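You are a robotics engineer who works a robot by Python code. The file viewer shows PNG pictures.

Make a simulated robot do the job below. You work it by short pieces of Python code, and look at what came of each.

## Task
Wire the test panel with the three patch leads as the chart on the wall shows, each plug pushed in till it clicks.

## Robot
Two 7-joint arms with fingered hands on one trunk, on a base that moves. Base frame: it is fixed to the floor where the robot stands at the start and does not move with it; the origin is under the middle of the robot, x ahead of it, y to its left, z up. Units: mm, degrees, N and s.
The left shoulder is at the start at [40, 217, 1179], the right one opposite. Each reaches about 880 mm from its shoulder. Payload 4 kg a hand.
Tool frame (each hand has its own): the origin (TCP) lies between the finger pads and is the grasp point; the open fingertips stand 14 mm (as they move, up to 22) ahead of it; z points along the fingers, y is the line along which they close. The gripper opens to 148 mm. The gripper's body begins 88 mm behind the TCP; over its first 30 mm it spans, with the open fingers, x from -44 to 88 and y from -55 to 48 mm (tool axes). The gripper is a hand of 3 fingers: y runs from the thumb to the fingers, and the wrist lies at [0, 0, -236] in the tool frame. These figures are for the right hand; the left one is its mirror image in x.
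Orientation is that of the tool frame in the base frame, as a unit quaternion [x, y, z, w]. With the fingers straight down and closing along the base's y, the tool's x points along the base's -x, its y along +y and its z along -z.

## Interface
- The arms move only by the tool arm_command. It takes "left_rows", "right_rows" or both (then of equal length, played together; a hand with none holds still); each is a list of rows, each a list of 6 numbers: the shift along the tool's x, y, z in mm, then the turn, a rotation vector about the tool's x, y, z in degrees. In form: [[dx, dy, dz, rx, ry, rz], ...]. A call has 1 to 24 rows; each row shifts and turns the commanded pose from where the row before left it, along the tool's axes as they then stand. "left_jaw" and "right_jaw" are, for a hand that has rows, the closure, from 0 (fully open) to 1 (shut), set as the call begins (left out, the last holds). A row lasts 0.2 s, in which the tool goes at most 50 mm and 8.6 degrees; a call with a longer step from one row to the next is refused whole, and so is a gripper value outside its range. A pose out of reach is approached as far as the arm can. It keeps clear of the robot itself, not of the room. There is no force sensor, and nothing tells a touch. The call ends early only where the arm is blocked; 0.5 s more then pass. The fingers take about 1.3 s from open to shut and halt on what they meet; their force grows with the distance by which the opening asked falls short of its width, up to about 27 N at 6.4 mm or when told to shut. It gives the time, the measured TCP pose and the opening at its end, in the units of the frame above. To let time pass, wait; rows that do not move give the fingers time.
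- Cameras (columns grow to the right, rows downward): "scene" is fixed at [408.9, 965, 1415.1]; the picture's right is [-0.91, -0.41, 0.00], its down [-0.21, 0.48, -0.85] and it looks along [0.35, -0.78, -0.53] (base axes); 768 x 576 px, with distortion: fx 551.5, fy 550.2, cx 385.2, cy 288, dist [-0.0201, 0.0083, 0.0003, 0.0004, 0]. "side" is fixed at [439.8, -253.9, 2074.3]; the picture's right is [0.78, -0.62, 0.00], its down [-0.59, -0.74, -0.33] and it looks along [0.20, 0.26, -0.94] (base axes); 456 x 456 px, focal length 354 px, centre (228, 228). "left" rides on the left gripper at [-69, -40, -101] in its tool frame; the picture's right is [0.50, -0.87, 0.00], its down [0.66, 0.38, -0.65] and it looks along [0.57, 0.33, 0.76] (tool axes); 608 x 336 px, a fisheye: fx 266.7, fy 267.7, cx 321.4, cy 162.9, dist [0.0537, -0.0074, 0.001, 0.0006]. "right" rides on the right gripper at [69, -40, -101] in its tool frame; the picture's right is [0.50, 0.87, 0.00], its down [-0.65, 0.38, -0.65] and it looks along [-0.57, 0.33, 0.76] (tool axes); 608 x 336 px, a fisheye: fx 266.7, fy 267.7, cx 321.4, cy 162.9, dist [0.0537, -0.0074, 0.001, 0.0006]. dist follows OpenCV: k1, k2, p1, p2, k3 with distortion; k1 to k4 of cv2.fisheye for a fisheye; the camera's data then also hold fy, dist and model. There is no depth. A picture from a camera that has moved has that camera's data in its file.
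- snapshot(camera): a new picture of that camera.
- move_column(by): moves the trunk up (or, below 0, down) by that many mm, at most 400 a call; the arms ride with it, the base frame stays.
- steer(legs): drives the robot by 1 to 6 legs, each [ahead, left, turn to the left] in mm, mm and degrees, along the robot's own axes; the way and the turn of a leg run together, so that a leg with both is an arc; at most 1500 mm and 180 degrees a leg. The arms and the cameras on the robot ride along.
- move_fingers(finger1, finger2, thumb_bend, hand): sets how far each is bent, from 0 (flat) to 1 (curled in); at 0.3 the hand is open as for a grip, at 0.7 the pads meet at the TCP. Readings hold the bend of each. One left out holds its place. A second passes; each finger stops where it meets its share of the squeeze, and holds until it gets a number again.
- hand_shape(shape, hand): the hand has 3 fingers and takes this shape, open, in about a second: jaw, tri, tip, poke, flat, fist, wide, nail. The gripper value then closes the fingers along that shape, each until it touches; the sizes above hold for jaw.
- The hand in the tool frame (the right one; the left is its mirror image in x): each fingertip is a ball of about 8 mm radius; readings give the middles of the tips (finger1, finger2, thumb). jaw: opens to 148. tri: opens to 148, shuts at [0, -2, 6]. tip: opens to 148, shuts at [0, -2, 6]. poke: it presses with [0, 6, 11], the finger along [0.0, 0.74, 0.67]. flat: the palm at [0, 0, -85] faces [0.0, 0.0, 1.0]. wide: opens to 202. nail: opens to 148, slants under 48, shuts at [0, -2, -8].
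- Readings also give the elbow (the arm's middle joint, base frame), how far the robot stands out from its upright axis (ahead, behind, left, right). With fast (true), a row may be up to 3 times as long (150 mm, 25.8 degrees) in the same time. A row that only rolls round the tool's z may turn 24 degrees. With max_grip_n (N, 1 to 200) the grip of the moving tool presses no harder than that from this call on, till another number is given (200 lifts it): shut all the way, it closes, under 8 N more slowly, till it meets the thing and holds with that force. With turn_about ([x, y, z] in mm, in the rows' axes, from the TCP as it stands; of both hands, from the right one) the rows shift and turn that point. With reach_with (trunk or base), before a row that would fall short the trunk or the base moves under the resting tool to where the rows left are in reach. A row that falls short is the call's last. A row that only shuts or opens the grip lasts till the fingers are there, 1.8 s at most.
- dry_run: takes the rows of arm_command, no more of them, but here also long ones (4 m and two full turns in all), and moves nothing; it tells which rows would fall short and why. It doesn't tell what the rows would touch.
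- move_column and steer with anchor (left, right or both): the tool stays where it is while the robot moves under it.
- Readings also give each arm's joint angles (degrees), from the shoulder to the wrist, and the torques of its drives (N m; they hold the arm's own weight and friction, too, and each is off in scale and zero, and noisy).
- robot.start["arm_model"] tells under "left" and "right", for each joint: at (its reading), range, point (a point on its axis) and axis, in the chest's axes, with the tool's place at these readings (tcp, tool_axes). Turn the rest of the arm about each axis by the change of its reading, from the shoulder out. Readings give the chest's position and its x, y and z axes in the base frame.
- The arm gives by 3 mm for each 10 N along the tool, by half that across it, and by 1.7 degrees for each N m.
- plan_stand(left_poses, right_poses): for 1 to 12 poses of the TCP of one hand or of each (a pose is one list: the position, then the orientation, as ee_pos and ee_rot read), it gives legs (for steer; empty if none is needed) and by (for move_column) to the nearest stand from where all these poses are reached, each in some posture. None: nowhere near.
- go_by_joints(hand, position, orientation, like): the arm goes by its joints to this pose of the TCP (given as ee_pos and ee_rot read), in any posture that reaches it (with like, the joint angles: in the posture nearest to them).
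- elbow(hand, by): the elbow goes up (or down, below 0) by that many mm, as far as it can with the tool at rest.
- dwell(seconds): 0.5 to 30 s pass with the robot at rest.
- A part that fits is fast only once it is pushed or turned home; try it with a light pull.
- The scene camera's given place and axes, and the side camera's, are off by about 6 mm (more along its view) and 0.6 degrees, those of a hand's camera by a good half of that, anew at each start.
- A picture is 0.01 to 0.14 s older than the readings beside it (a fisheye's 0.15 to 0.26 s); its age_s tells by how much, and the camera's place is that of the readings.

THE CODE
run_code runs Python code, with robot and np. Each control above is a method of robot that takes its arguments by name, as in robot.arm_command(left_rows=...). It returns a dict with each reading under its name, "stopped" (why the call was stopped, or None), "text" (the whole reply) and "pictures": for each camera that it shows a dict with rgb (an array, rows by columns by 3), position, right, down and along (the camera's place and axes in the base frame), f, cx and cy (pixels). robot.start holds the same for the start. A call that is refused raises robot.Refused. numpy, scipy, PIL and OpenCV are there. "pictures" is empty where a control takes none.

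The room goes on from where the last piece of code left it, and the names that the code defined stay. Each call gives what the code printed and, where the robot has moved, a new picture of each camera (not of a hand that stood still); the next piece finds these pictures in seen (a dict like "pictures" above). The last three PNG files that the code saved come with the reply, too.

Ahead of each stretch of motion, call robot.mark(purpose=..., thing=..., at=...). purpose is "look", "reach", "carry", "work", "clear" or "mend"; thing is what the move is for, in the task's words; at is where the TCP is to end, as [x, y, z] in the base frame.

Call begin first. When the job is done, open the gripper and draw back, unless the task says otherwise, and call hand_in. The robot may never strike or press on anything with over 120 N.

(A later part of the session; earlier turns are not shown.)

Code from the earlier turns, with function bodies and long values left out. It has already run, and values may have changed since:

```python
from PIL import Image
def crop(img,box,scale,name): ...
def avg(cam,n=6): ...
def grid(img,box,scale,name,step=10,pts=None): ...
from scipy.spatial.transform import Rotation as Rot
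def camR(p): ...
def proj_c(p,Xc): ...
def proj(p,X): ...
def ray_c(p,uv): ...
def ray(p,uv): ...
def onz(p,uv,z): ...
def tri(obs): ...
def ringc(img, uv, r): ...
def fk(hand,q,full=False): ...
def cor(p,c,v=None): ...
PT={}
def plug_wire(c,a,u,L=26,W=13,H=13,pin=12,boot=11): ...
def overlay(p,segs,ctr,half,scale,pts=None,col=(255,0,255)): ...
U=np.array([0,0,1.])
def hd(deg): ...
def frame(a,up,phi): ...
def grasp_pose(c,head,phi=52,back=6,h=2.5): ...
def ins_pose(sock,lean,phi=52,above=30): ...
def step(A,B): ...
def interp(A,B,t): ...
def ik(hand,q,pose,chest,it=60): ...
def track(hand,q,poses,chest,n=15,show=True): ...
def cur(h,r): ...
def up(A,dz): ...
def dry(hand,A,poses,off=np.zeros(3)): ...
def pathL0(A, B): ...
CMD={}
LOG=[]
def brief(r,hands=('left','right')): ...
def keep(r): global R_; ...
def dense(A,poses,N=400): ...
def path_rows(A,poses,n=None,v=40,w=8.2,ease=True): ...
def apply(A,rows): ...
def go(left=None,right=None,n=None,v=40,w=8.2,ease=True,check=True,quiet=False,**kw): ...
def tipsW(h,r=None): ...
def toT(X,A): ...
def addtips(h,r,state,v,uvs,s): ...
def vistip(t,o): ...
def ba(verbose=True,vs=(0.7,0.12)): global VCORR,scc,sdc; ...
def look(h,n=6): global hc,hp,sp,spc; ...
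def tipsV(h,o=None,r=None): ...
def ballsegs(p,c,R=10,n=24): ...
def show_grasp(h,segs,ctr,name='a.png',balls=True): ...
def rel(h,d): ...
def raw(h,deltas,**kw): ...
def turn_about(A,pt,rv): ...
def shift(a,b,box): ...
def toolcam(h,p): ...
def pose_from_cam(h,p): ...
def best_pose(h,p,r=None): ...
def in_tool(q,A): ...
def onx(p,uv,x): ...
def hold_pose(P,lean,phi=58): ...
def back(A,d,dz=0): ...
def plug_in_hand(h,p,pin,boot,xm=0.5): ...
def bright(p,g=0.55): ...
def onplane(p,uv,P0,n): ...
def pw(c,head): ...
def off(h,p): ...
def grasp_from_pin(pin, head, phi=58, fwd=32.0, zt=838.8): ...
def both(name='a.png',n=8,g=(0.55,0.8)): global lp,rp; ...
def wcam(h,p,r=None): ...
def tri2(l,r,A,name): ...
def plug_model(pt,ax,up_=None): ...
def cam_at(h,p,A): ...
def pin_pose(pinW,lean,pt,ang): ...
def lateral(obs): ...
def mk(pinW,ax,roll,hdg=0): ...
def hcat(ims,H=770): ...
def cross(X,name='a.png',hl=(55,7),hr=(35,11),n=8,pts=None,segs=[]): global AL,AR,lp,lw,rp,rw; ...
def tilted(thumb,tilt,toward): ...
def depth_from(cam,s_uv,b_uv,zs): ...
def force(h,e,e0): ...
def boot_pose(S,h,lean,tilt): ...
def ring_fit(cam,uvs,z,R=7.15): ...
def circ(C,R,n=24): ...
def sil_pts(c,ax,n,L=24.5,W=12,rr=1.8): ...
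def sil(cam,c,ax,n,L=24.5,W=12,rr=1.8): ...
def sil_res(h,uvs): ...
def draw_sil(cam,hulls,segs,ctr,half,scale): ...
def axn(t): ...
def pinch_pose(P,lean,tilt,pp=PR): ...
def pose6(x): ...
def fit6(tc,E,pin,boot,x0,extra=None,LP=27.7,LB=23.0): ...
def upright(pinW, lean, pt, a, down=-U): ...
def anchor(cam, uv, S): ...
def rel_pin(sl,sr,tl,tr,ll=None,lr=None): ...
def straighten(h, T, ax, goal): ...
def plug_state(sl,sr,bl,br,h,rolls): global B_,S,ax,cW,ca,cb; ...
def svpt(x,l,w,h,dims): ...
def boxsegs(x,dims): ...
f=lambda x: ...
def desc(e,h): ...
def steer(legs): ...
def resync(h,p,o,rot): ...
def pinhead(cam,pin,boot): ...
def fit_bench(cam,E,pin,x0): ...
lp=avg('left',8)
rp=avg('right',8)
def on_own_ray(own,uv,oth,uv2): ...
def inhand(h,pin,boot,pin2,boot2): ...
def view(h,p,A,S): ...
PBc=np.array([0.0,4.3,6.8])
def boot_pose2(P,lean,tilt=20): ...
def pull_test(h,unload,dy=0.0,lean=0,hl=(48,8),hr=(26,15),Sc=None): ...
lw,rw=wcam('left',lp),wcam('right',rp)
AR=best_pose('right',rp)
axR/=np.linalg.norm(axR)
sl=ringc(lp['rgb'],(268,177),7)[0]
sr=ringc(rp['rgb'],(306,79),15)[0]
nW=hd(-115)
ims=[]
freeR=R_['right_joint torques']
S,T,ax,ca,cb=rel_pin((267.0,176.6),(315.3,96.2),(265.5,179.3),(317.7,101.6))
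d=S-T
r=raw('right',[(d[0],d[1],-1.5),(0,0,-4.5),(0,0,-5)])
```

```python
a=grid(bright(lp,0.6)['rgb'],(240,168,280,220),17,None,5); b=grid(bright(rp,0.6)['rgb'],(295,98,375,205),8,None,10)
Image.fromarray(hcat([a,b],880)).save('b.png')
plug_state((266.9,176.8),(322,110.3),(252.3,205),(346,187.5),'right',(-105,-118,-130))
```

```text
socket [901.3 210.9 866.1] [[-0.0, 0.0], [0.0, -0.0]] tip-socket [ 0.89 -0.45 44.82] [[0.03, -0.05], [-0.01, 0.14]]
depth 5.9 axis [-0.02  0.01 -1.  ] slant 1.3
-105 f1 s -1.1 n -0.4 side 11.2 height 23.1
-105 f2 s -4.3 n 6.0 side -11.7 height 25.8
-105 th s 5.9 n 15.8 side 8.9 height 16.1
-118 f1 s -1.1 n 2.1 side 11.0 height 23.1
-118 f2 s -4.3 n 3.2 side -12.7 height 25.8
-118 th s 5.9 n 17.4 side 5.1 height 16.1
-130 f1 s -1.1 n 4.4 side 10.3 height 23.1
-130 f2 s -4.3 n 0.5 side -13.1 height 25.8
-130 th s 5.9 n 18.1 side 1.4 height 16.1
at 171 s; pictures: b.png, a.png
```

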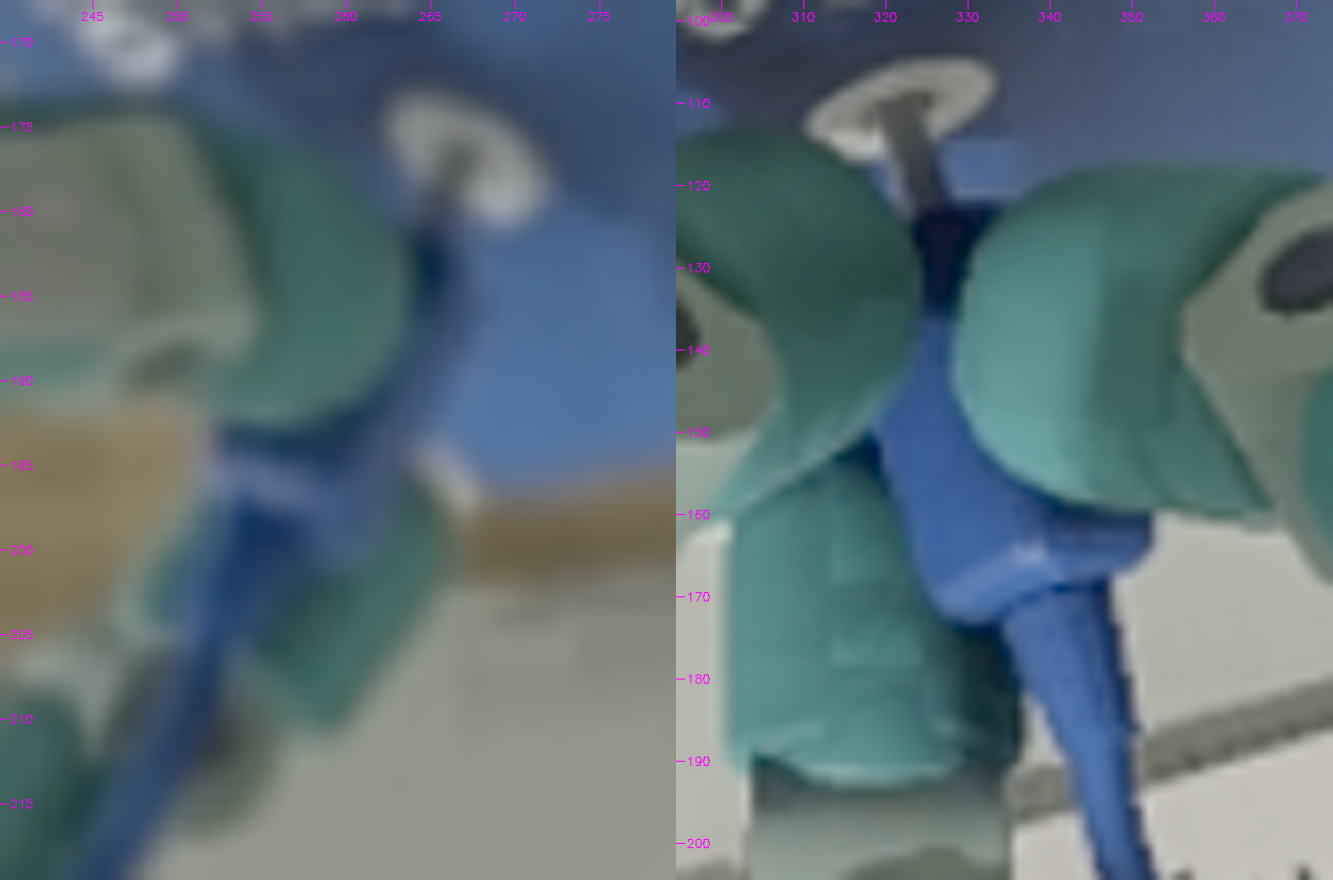

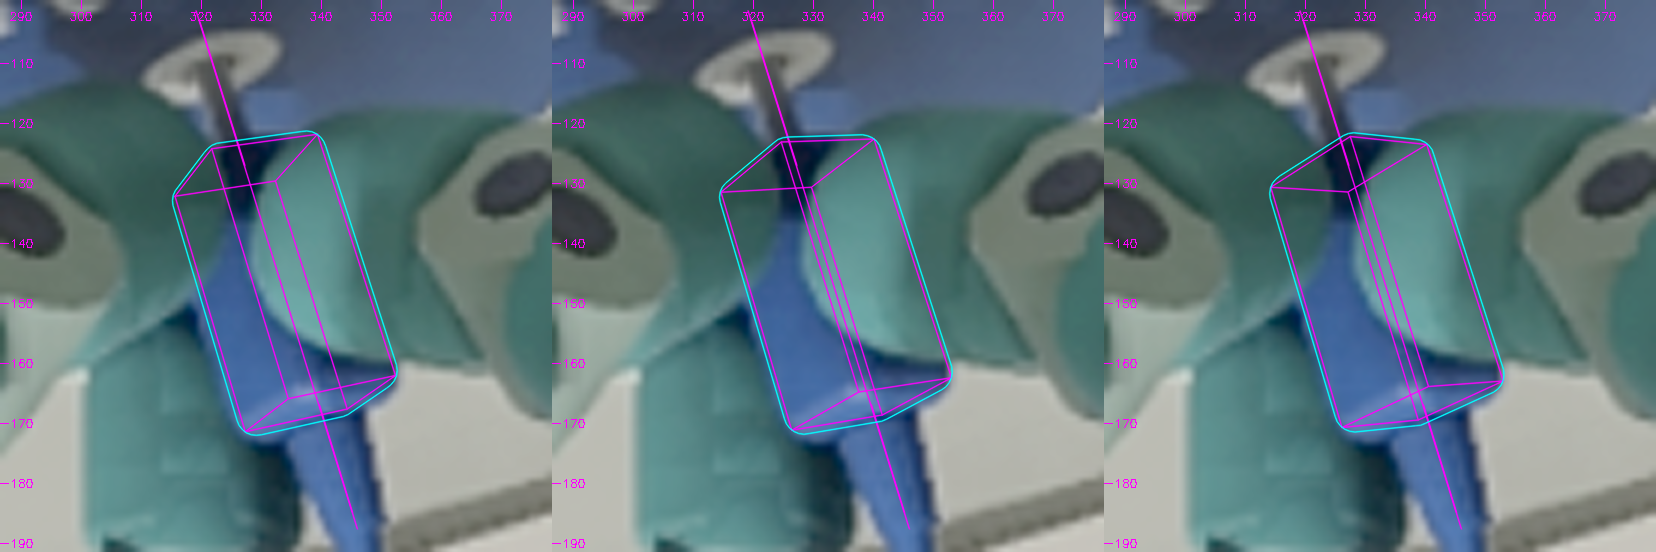

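```python
sh=cb['position']-rw['position']; Sx=S-sh
r=raw('right',[(0,0,-2.0)]); print('F',force('right',r,freeR))
o=np.array([-0.3,4.0,4.0]); dep=6.2
B=boot_pose2(Sx+U*(50.7-dep-2.0)-o+hd(-118)*1.0,-118,22)
A0=CMD['right']; Pp=A0[0]+A0[1]@np.array([-5,7,9]); rv=np.degrees(Rot.from_matrix(B[1]@A0[1].T).as_rotvec())
A1=up(turn_about(A0,Pp,rv*0.15),2.0)
rows=[step(A0,A1).round(3).tolist()]+[np.round(x,3).tolist() for x in path_rows(A1,[B],None,10,6)]
t=robot.dry_run(right_rows=rows)['text']; print(len(rows),t)
if t.startswith('every'):
    r=keep(robot.arm_command(right_rows=rows,right_jaw=0.81)); CMD['right']=apply(A0,rows); brief(r,['right'])
    freeR=R_['right_joint torques']
    cross(S+U*24,hl=(26,15),hr=(48,8),n=8); print(off('right',rp))
```

```text
t 171.7 stopped None base [194.0, 304.9, 0.0] chest [197.7, 304.7, 1177.1]
right [889.4, 203.0, 888.0] off cmd (base) [-0.5  3.9  5.7] rot [-0.2 -0.4  0.5] w 3.2 bend [0.69, 0.62, 0.69] tips [[6.0, 9.0, 6.1], [-17.6, 7.1, 12.2], [0.3, -9.1, 5.8]]
   q [67.3, 27.3, -69.5, 81.2, -147.9, 70.7, 154.7] elbow [546.8, -54.3, 1056.2] tau [17.91, 1.12, 5.87, 2.3, 0.01, -0.12, -0.02]
F [0.27 0.05 2.66]
6 every row is in reach
right fingertips at the last pose, as now bent (base frame): [[896.0, 216.0, 911.0], [917.0, 206.0, 905.0], [894.0, 198.0, 905.0]]
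t 174.1 stopped None base [194.0, 304.9, 0.0] chest [198.3, 303.7, 1178.4]
right [897.5, 205.6, 912.9] off cmd (base) [-0.5  5.3  3.6] rot [-0.3 -0.3  0.2] w 28.6 bend [0.63, 0.62, 0.62] tips [[19.0, 10.7, 6.3], [-19.9, 10.9, 5.3], [0.3, -21.4, 6.2]]
   q [80.6, 14.5, -72.6, 43.7, -121.3, 89.6, 117.5] elbow [590.0, 26.9, 1128.0] tau [22.54, 0.54, 5.27, 2.22, 0.22, -0.16, -0.01]
[-0.66  4.67  3.94]
at 174 s; pictures: scene, right, side, a.png
```

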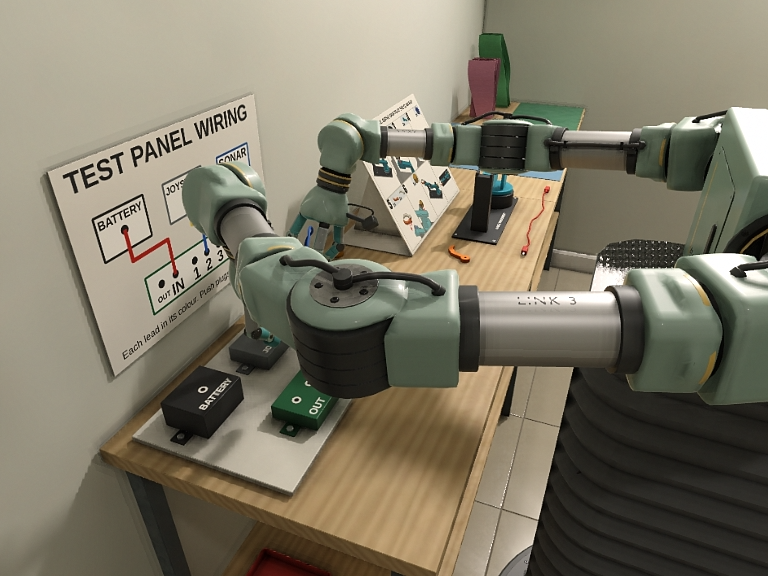

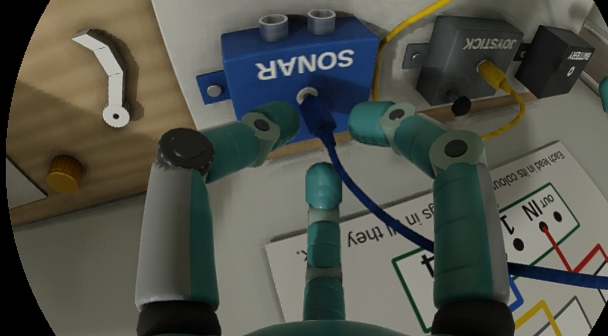

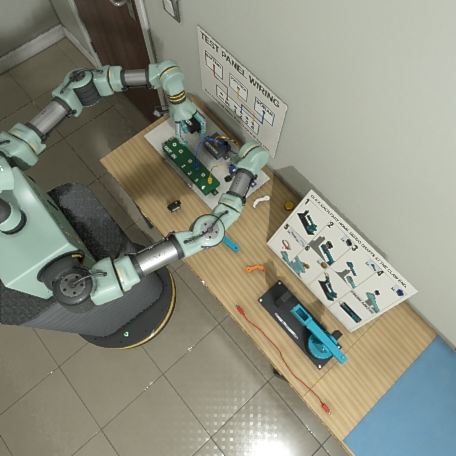

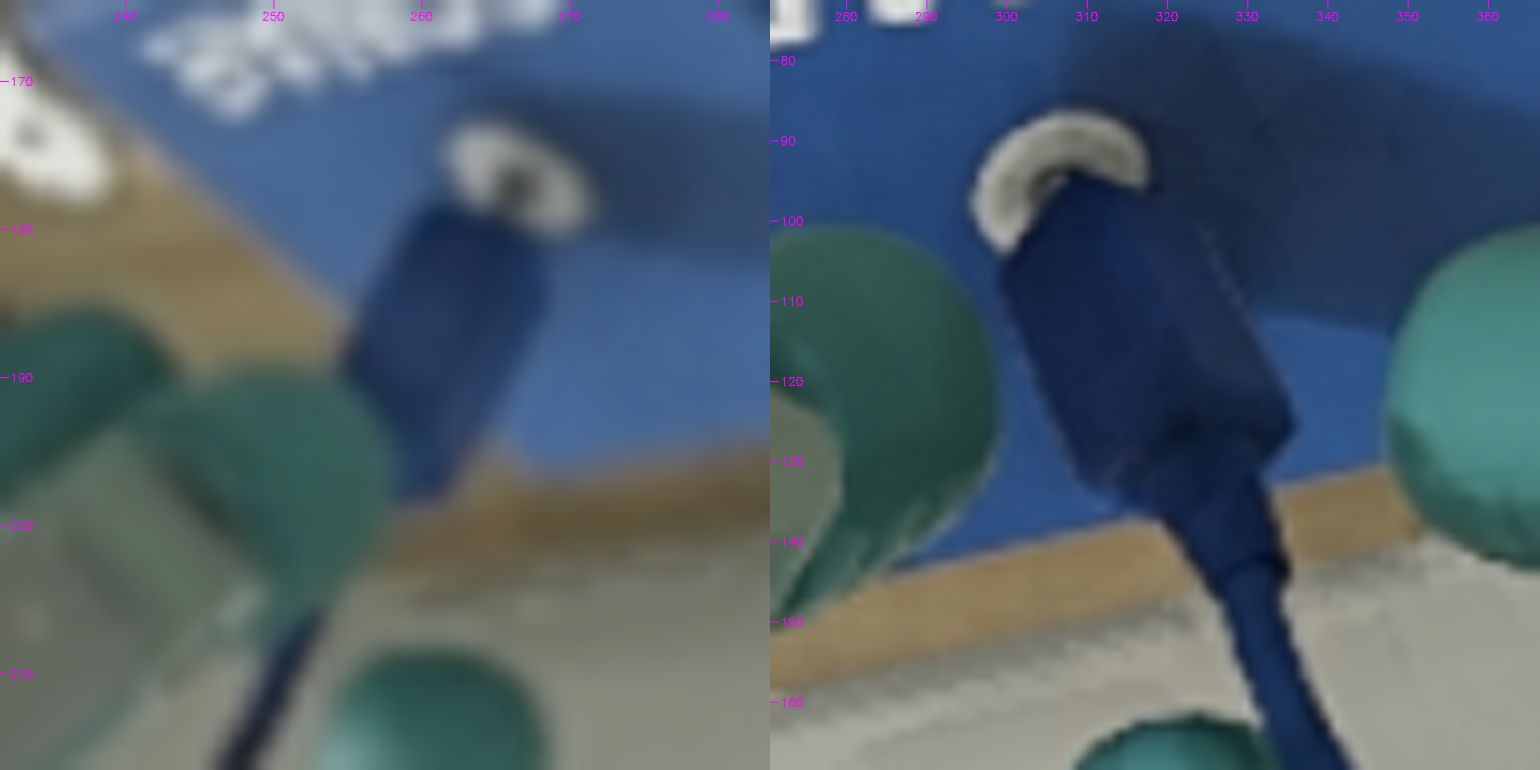

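```python
S,B_,ax,ca,cb=rel_pin((266.4,176.7),(307,95.3),(253.8,202.6),(330.7,145)); ax=(S-B_)/np.linalg.norm(S-B_); dep=50.7-np.linalg.norm(S-B_); print('depth',dep,ax)
A=best_pose('right',rp); sh=cb['position']-rw['position']; Pb=B_+ax*2.0-sh; print('boot in tool',toT(Pb,A)); d=Pb-(A[0]+A[1]@PBc); print('shift',d)
```

```text
socket [900.8 210.7 866.2] [[-0.1, -0.2], [0.1, 0.4]] tip-socket [ 1.53  0.55 41.22] [[0.02, 0.14], [-0.07, -0.33]]
depth 9.450131450258887 [-0.04 -0.01 -1.  ]
boot in tool [[-1.17  4.18 10.32]]
shift [ 1.62  0.5  -3.31]
at 174 s; pictures: none, as the robot has not moved
```

```python
robot.mark(purpose='work',thing='blue plug into the SONAR socket',at=(CMD['right'][0]-U*27).round().tolist())
r=raw('right',[(1.2,0.0,-2.3)]); freeR=R_['right_joint torques']
r=keep(robot.move_fingers(finger1=0.70,finger2=0.70,hand='right')); brief(r,['right']); print('F',force('right',r,freeR))
z0=r['right_ee_pos'][2]; d=hd(-118)*0.2
r=raw('right',[d+(0,0,-3),d+(0,0,-4.5),d+(0,0,-5),d+(0,0,-5),d+(0,0,-4.5),d+(0,0,-3)]); print('F',force('right',r,freeR),'travel',z0-r['right_ee_pos'][2])
cross(S+U*20,hl=(26,15),hr=(48,8),n=8); print(off('right',rp),best_pose('right',rp)[0])
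```

```text
t 174.6 stopped None base [194.0, 304.9, 0.0] chest [198.3, 303.7, 1178.4]
right [899.0, 202.1, 911.7] off cmd (base) [-0.2  1.8  4.7] rot [-0.3 -0.3  0.2] w 28.6 bend [0.63, 0.62, 0.62] tips [[19.0, 10.7, 6.3], [-19.9, 10.9, 5.3], [0.3, -21.4, 6.2]]
   q [80.5, 14.4, -72.6, 43.3, -121.2, 89.4, 117.1] elbow [589.3, 27.2, 1127.1] tau [22.62, -0.39, 5.1, 1.86, 0.32, -0.16, -0.19]
t 176.0 stopped None base [194.0, 304.9, 0.0] chest [198.2, 303.8, 1178.4]
right [898.1, 203.3, 912.3] off cmd (base) [-1.1  3.   5.3] rot [-0.2 -0.3  0.2] w 11.3 bend [0.69, 0.69, 0.62] tips [[9.1, 3.5, 7.1], [-7.4, 3.1, 6.0], [0.3, -21.4, 6.2]]
   q [80.5, 14.3, -72.6, 43.2, -121.2, 89.5, 117.1] elbow [586.8, 23.7, 1127.8] tau [21.46, -0.18, 4.72, 1.47, 0.17, -0.06, -0.11]
F [0.13 0.38 1.6 ]
t 177.8 stopped None base [194.0, 304.9, 0.0] chest [193.6, 306.1, 1177.8]
right [898.7, 203.1, 900.9] off cmd (base) [ 0.   3.9 18.9] rot [ 0.7 -1.2  0.3] w 14.9 bend [0.68, 0.68, 0.62] tips [[10.0, 6.0, 6.0], [-9.3, 6.2, 7.7], [0.3, -21.4, 6.2]]
   q [79.0, 14.2, -71.6, 41.9, -120.5, 87.0, 116.0] elbow [589.3, 30.3, 1118.7] tau [5.19, 0.24, -2.1, -0.76, -1.13, 0.87, -0.18]
F [-0.05 -0.04 26.09] travel 11.399999999999977
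[ 0.53  3.4  19.02] [899.21 202.61 901.03]
at 178 s; pictures: scene, right, side, a.png
```

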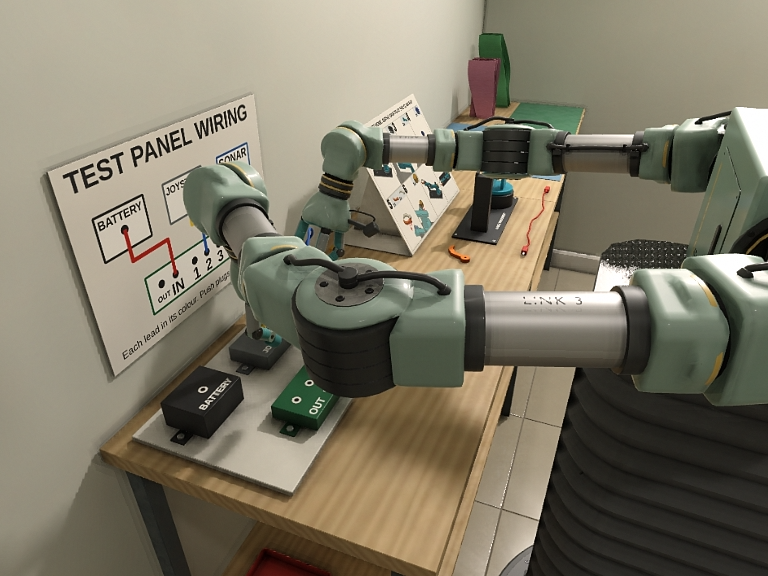

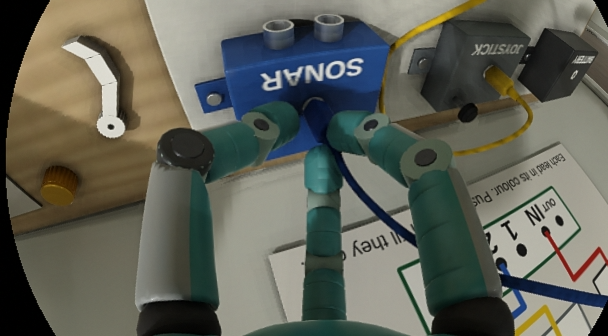

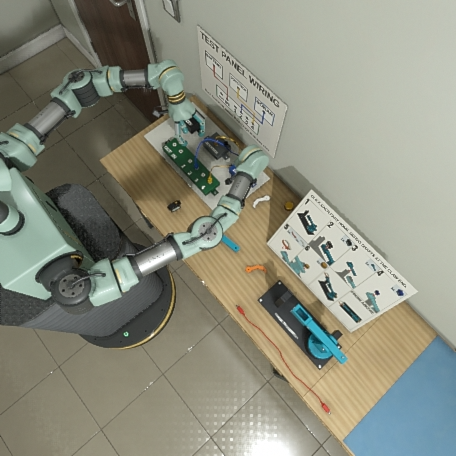

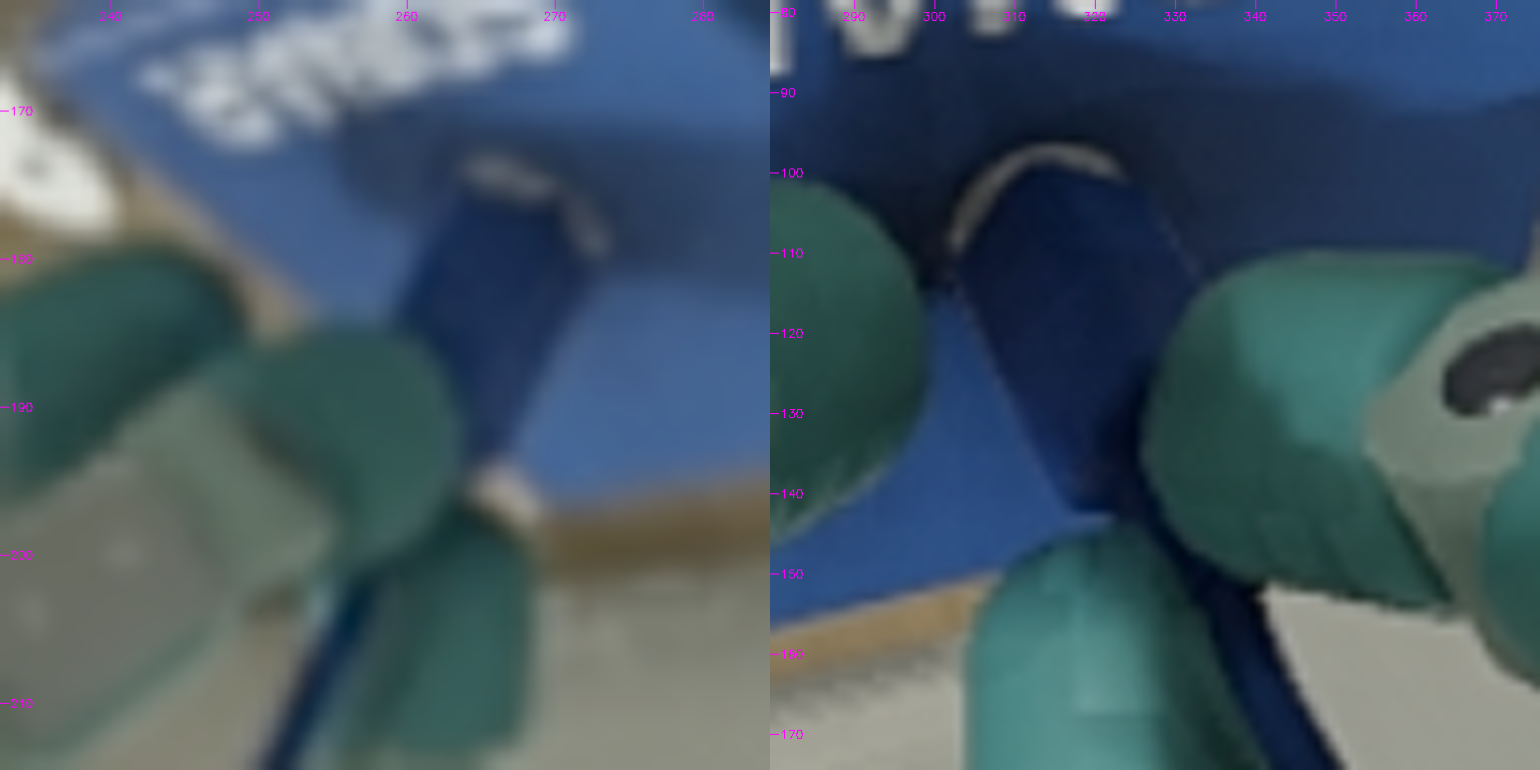

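```python
robot.mark(purpose='work',thing='blue plug in the SONAR socket (light pull)',at=(CMD['right'][0]+U*8).round().tolist())
pull_test('right',13.5,0.5,-118,hl=(26,15),hr=(48,8),Sc=S+U*20)
```

```text
t 178.8 stopped None base [194.1, 305.0, 0.0] chest [197.1, 304.8, 1176.8]
right [898.1, 202.0, 902.2] off cmd (base) [-0.6  2.8  6.7] rot [ 0.1 -0.5  0.3] w 14.7 bend [0.68, 0.68, 0.62] tips [[10.1, 5.7, 6.9], [-9.3, 6.2, 7.7], [0.3, -21.4, 6.2]]
   q [79.5, 14.8, -72.3, 43.7, -121.0, 88.1, 117.2] elbow [590.9, 21.7, 1122.1] tau [18.84, -0.06, 3.73, 2.24, 0.31, 0.5, -0.06]
t 180.1 stopped None base [194.0, 304.9, 0.0] chest [197.6, 304.6, 1176.9]
right [897.7, 201.0, 887.4] off cmd (base) [-0.7  2.2  4.9] rot [-0.1 -0.1  0.3] w 26.7 bend [0.63, 0.63, 0.63] tips [[18.0, 10.1, 5.5], [-17.9, 9.9, 5.6], [-0.1, -19.9, 6.2]]
   q [78.3, 14.1, -72.4, 42.1, -120.8, 87.0, 116.4] elbow [587.3, 26.5, 1112.5] tau [22.28, -0.59, 4.95, 1.75, 0.3, -0.21, -0.06]
t 181.3 stopped None base [194.0, 305.0, 0.0] chest [197.2, 305.0, 1177.0]
right [898.9, 203.2, 889.2] off cmd (base) [0.5 4.4 6.7] rot [ 0.1 -0.5  0.3] w 13.3 bend [0.66, 0.66, 0.63] tips [[11.4, 5.2, 8.5], [-11.5, 5.1, 9.6], [-0.1, -19.9, 6.2]]
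   q [78.4, 14.0, -72.3, 42.0, -120.8, 86.9, 116.4] elbow [590.6, 28.0, 1113.6] tau [20.13, 1.17, 3.36, 1.34, 0.03, 0.35, -0.12]
F [2.71 2.4  2.25]
[899.07 202.81 888.22]
t 182.2 stopped None base [194.0, 304.9, 0.0] chest [199.9, 305.1, 1176.7]
right [899.3, 202.6, 888.9] off cmd (base) [ 0.9  3.8 -0.6] rot [-0.2 -0.1  0.2] w 13.2 bend [0.66, 0.67, 0.63] tips [[11.4, 5.2, 8.5], [-11.2, 5.1, 9.5], [-0.1, -19.9, 6.2]]
   q [78.6, 14.3, -72.5, 42.9, -120.9, 87.4, 117.1] elbow [589.6, 25.5, 1115.9] tau [25.1, 0.37, 5.45, 1.91, 0.43, 0.33, -0.12]
F [ 3.66  2.46 -5.42]
[898.45 202.67 889.4 ]
at 182 s; pictures: scene, right, side, b.png, a.png
```

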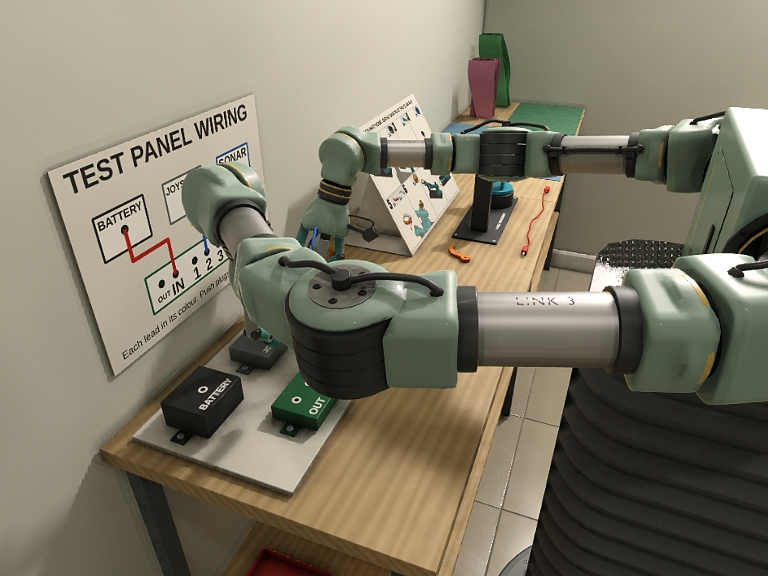

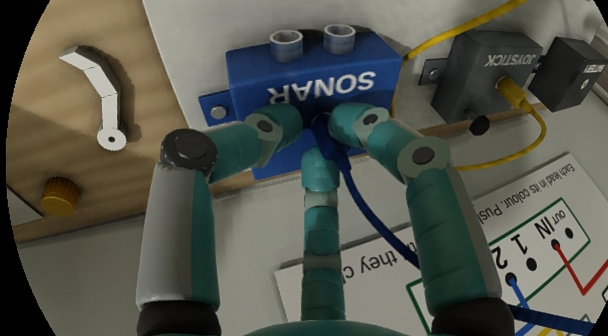

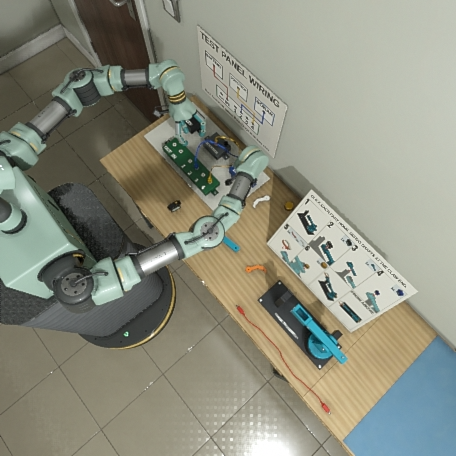

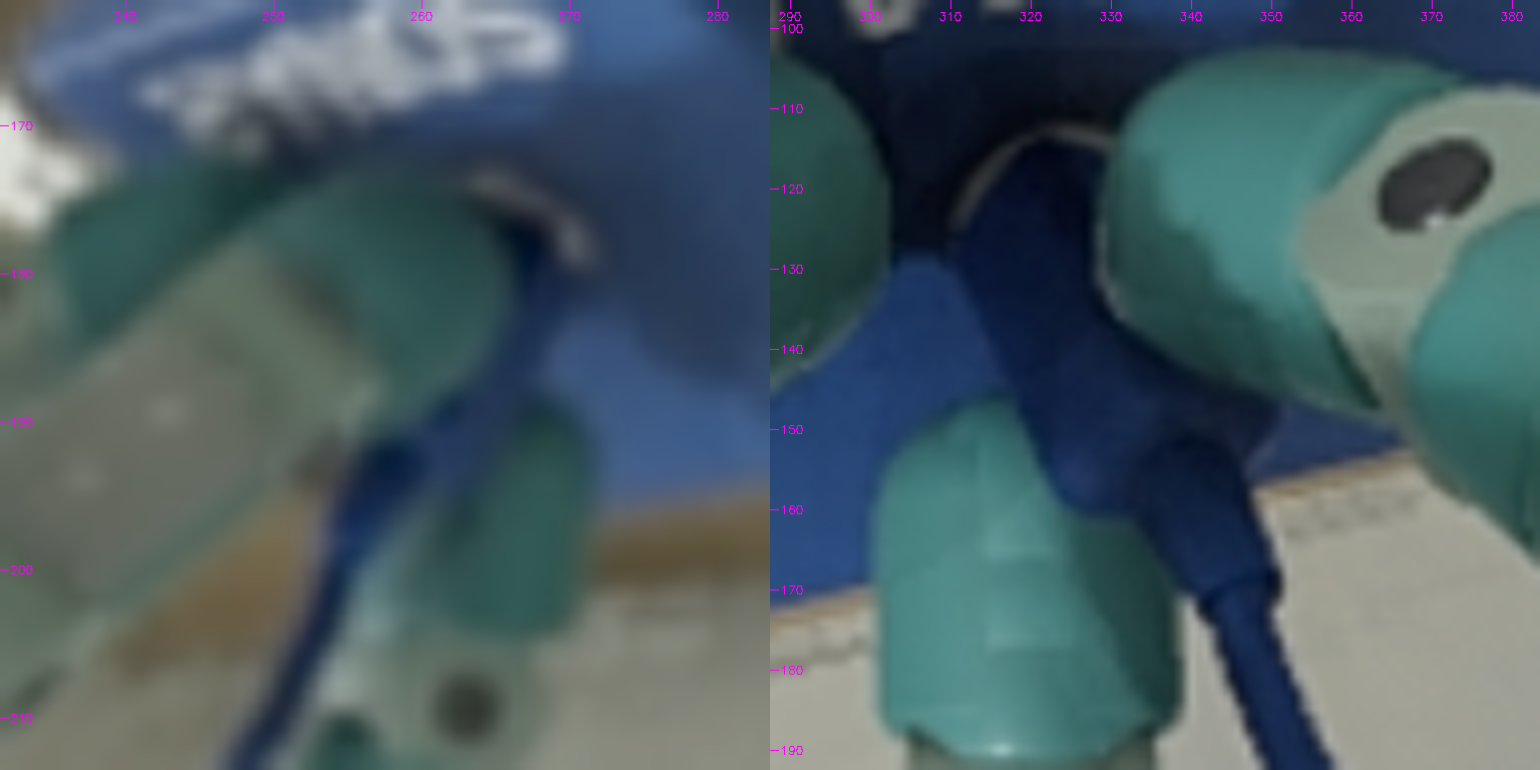

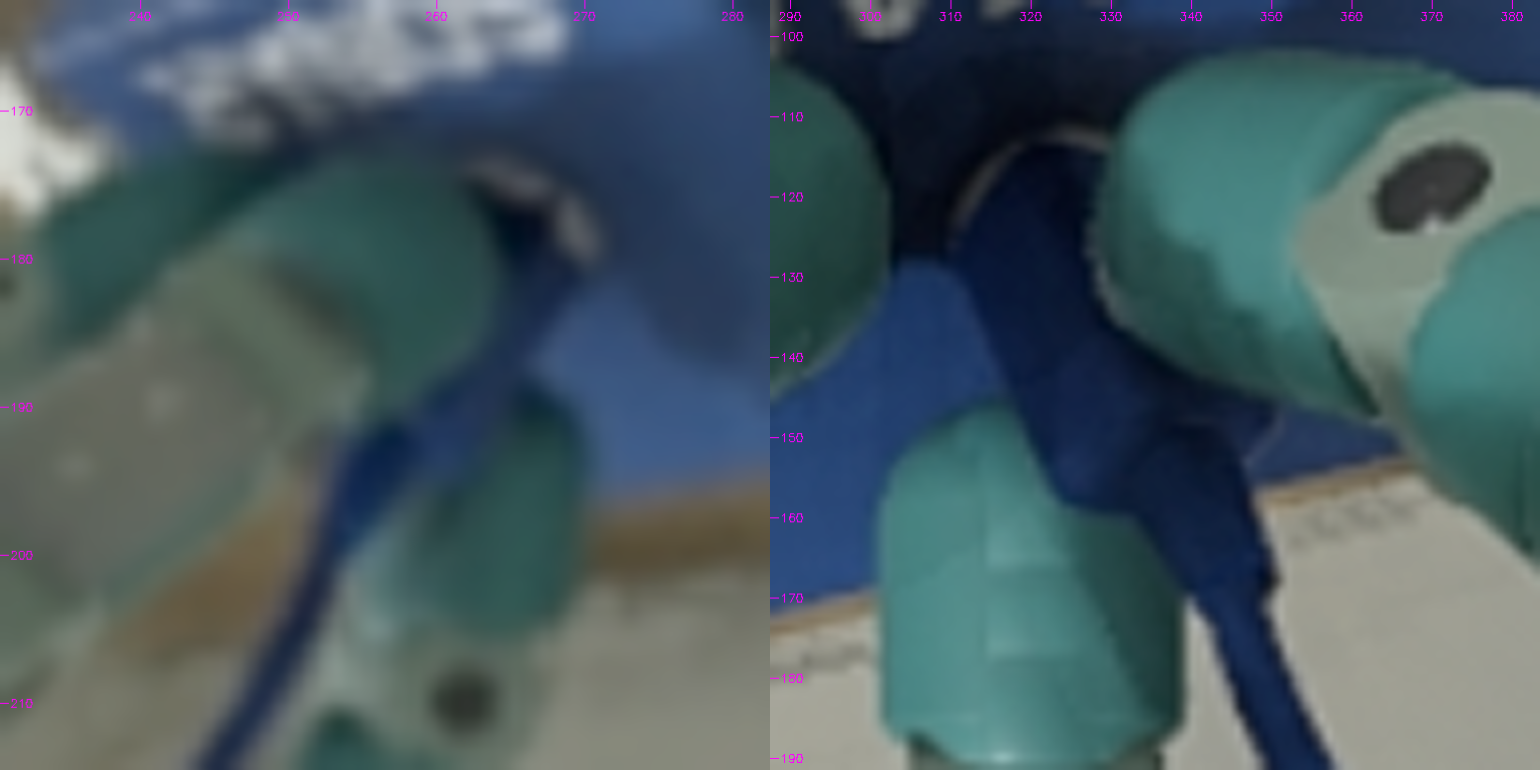

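```python
rL=np.array(PT['rL']); rR=np.array(PT['rR']); DB=np.array([-20.,-660,0]); print(rL,rR)
GL=grasp_from_pin(rL+hd(92)*27.5,92); preL=up(back(GL,42,6),45); preL=(preL[0]-DB,preL[1]); print(preL[0])
WR=(np.array([552,42,1000.]),frame(-U,hd(-88),90))
A0=CMD['right']
rowsR=[step(A0,up(A0,1.0)).round(3).tolist(),step(A0,up(A0,5)).round(3).tolist()]; A1=apply(A0,rowsR)
wr=[(A1[0]+hd(-118)*35+U*22,A1[1]),(np.array([835,125,950.]),interp(A1,WR,0.15)[1]),(np.array([700,70,995.]),interp(A1,WR,0.6)[1]),WR]
wl=[(np.array([730,440,960.]),frame(-U,hd(88),90-8)),(np.array([640,445,945.]),frame(-U,hd(90),90+22)),preL]
n=max(len(path_rows(A1,wr,None,34)),len(path_rows(CMD['left'],wl,None,34))-2)
rowsR+=[np.round(x,3).tolist() for x in path_rows(A1,wr,n,34)]
rowsL=[np.round(x,3).tolist() for x in path_rows(CMD['left'],wl,n+2,34)]
ch=np.array(R_['chest position']); track('left',R_['left_joint angles'],wl,ch); track('right',R_['right_joint angles'],wr,ch)
t=robot.dry_run(left_rows=rowsL,right_rows=rowsR)['text']; print(len(rowsL),len(rowsR),t)
if t.startswith('every') and len(rowsL)==len(rowsR):
    robot.mark(purpose='clear',thing='blue plug in the SONAR socket',at=WR[0].round().tolist())
    r=keep(robot.arm_command(left_rows=rowsL,right_rows=rowsR,right_jaw=0.62)); CMD['left']=apply(CMD['left'],rowsL); CMD['right']=apply(A0,rowsR); brief(r)
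```

```text
[ 565.14 -176.53  826.61] [ 583.56 -583.19  826.64]
[586.54 443.37 912.06]
left [730. 440. 960.] q [  89.   32.  -86.   91. -119.  105.  113.] err 0.1 worst 0.1 elbow [ 560.  693. 1176.] wrist [ 731.  473. 1193.]
left [640. 445. 945.] q [  98.   21. -103.  107. -131.  124.  131.] err 0.3 worst 0.3 elbow [ 584.  625. 1220.] wrist [ 640.  357. 1164.]
left [587. 443. 912.] q [  97.   -5. -127.   97. -132.  142.  134.] err 0.3 worst 0.3 elbow [ 596.  467. 1205.] wrist [ 593.  244. 1037.]
right [882. 168. 918.] q [  79.   21.  -73.   51. -120.   91.  118.] err 0.0 worst 0.0 elbow [ 582.  -15. 1124.] wrist [ 840.   90. 1136.]
right [835. 125. 950.] q [  82.   32.  -75.   68. -121.   97.  119.] err 0.0 worst 0.1 elbow [ 559.  -78. 1142.] wrist [ 802.   57. 1173.]
right [700.  70. 995.] q [  90.   49.  -80.  101. -121.  111.  117.] err 0.1 worst 0.3 elbow [ 499. -165. 1182.] wrist [ 688.   36. 1228.]
right [ 552.   42. 1000.] q [  94.   60.  -82.  132. -121.  120.  120.] err 0.1 worst 0.1 elbow [ 442. -212. 1198.] wrist [ 552.   42. 1236.]
16 16 every row is in reach
left fingertips at the last pose, as now bent (base frame): [[554.0, 439.0, 893.0], [618.0, 442.0, 893.0], [585.0, 470.0, 942.0]]
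right fingertips at the last pose, as now bent (base frame): [[540.0, 47.0, 994.0], [563.0, 48.0, 994.0], [553.0, 23.0, 997.0]]
t 186.0 stopped None base [194.0, 304.9, 0.0] chest [197.5, 302.1, 1177.6]
left [586.2, 444.9, 912.5] off cmd (base) [-0.3  1.5  0.4] rot [ 0.2 -0.5 -0.1] w 58.7 bend [0.54, 0.54, 0.54] tips [[-32.2, 19.3, 5.7], [31.7, 19.5, 6.0], [-0.7, -38.0, 6.4]]
   q [97.6, -4.5, -126.6, 98.3, -132.3, 141.6, 134.6] elbow [592.8, 467.8, 1209.1] tau [17.99, 1.29, 4.86, -0.33, 0.09, 0.54, 0.03]
right [552.1, 41.3, 1001.6] off cmd (base) [ 0.1 -0.7  1.6] rot [ 0.1 -0.3  0.5] w 56.9 bend [0.55, 0.55, 0.55] tips [[30.5, 17.7, 6.2], [-31.7, 18.2, 5.9], [0.0, -36.1, 5.8]]
   q [94.7, 59.9, -81.7, 132.8, -121.4, 120.3, 120.1] elbow [441.5, -214.5, 1199.0] tau [12.57, -0.33, 6.05, -0.68, 0.02, -0.06, -0.09]
at 186 s; pictures: scene, right, left, side
```

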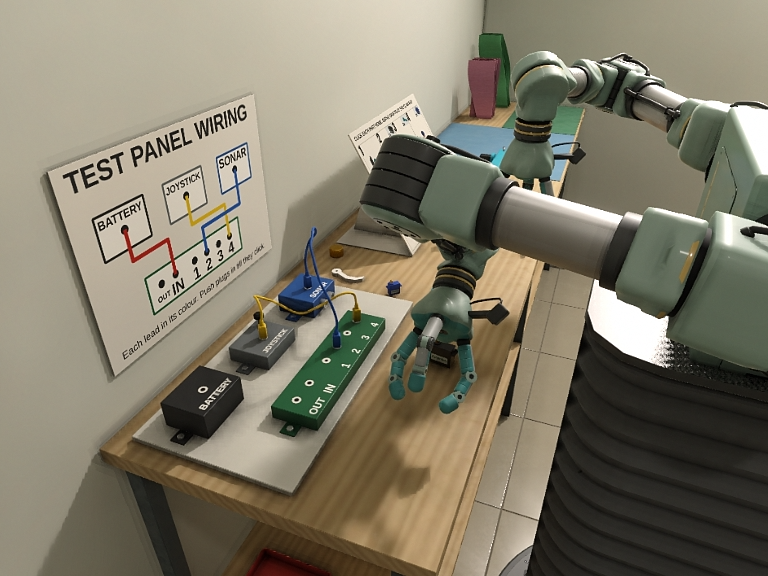

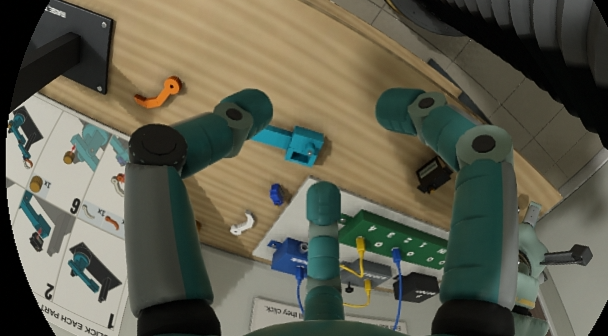

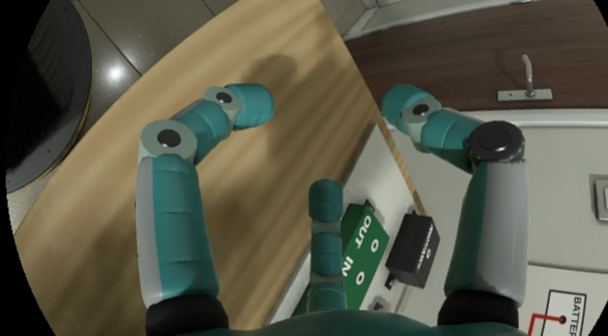

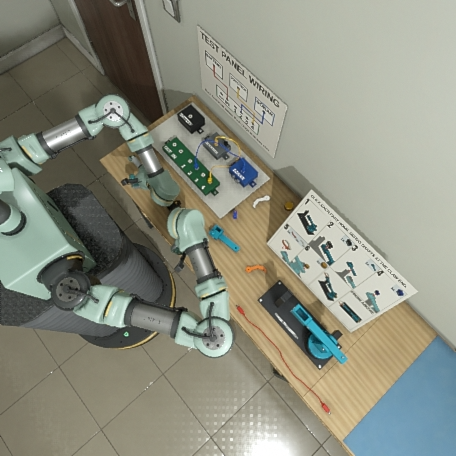

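```python
sdp=cor(avg('side',4),'side')
segs=circ(np.array([174,-355,0.]),290)+circ(np.array([174,-355,600.]),290)+circ(np.array([420,-875,1150.]),80)
Image.fromarray(overlay(sdp,segs,np.array([439,-254,800.]),228,2)).save('a.png')
e=[x for x in LOG if abs(x['t']-83.1)<0.2][0]; c=cam_at('left',lp,cur('left',e)); print('stool',onz(c,np.array([85,95]),450),onz(c,np.array([120,65]),0))
```

```text
stool [ -303.57 -1515.2    450.  ] [ -362.03 -1654.65     0.  ]
at 186 s; pictures: a.png
```

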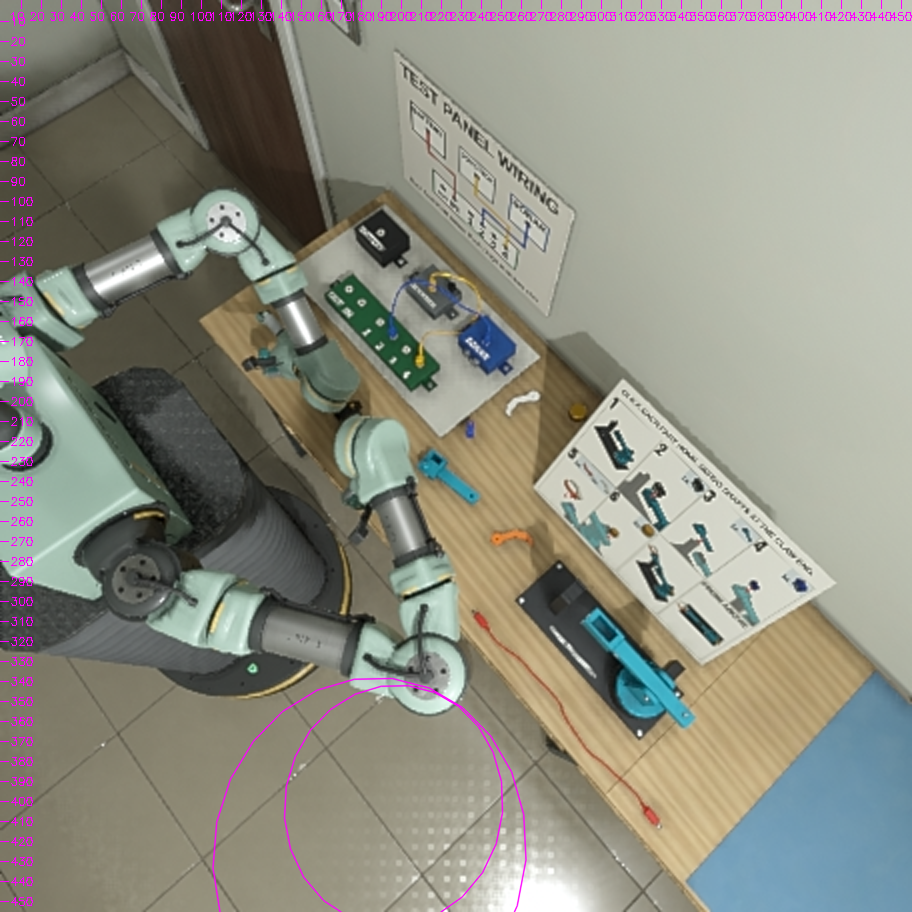

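```python
robot.mark(purpose='reach',thing='red lead',at=(preL[0]+DB).round().tolist())
r=steer([[-20,-668,0]])
lp=avg('left',8); rp=avg('right',8); lw,rw=wcam('left',lp),wcam('right',rp)
resync('left',lp,[-1.2,0.4,1.5],[0.1,-0.3,0.1]); resync('right',rp,[-0.6,0.5,2.0],[0.1,-0.2,0.3])
a=overlay(bright(lw,0.7),pw(rL,92),rL,35,11); b=overlay(bright(rw,0.7),pw(rR,-87.6),rR,35,11)
Image.fromarray(hcat([a,b])).save('a.png')
```

```text
t 190.2 stopped None base [172.7, -365.6, 0.4] chest [177.5, -365.3, 1177.0]
left [567.4, -223.3, 913.5] off cmd (base) [3.1 1.1 1.4] rot [ 0.1 -0.5 -0.3] w 58.7 bend [0.54, 0.54, 0.54] tips [[-32.2, 19.3, 5.7], [31.7, 19.5, 6.0], [-0.7, -38.0, 6.4]]
   q [97.6, -4.4, -126.5, 98.4, -132.4, 141.6, 134.7] elbow [572.6, -201.9, 1211.1] tau [18.29, 0.28, 4.73, -0.63, 0.14, 0.66, -0.04]
right [534.4, -626.0, 1001.8] off cmd (base) [ 1.9 -0.   1.8] rot [ 0.  -0.3  0.4] w 56.9 bend [0.55, 0.55, 0.55] tips [[30.5, 17.7, 6.2], [-31.7, 18.2, 5.9], [0.0, -36.1, 5.8]]
   q [94.7, 59.9, -81.7, 132.7, -121.5, 120.2, 120.0] elbow [425.3, -883.0, 1197.8] tau [12.58, -0.01, 6.11, -0.6, 0.11, -0.11, -0.16]
at 190 s; pictures: scene, right, left, side, a.png
```

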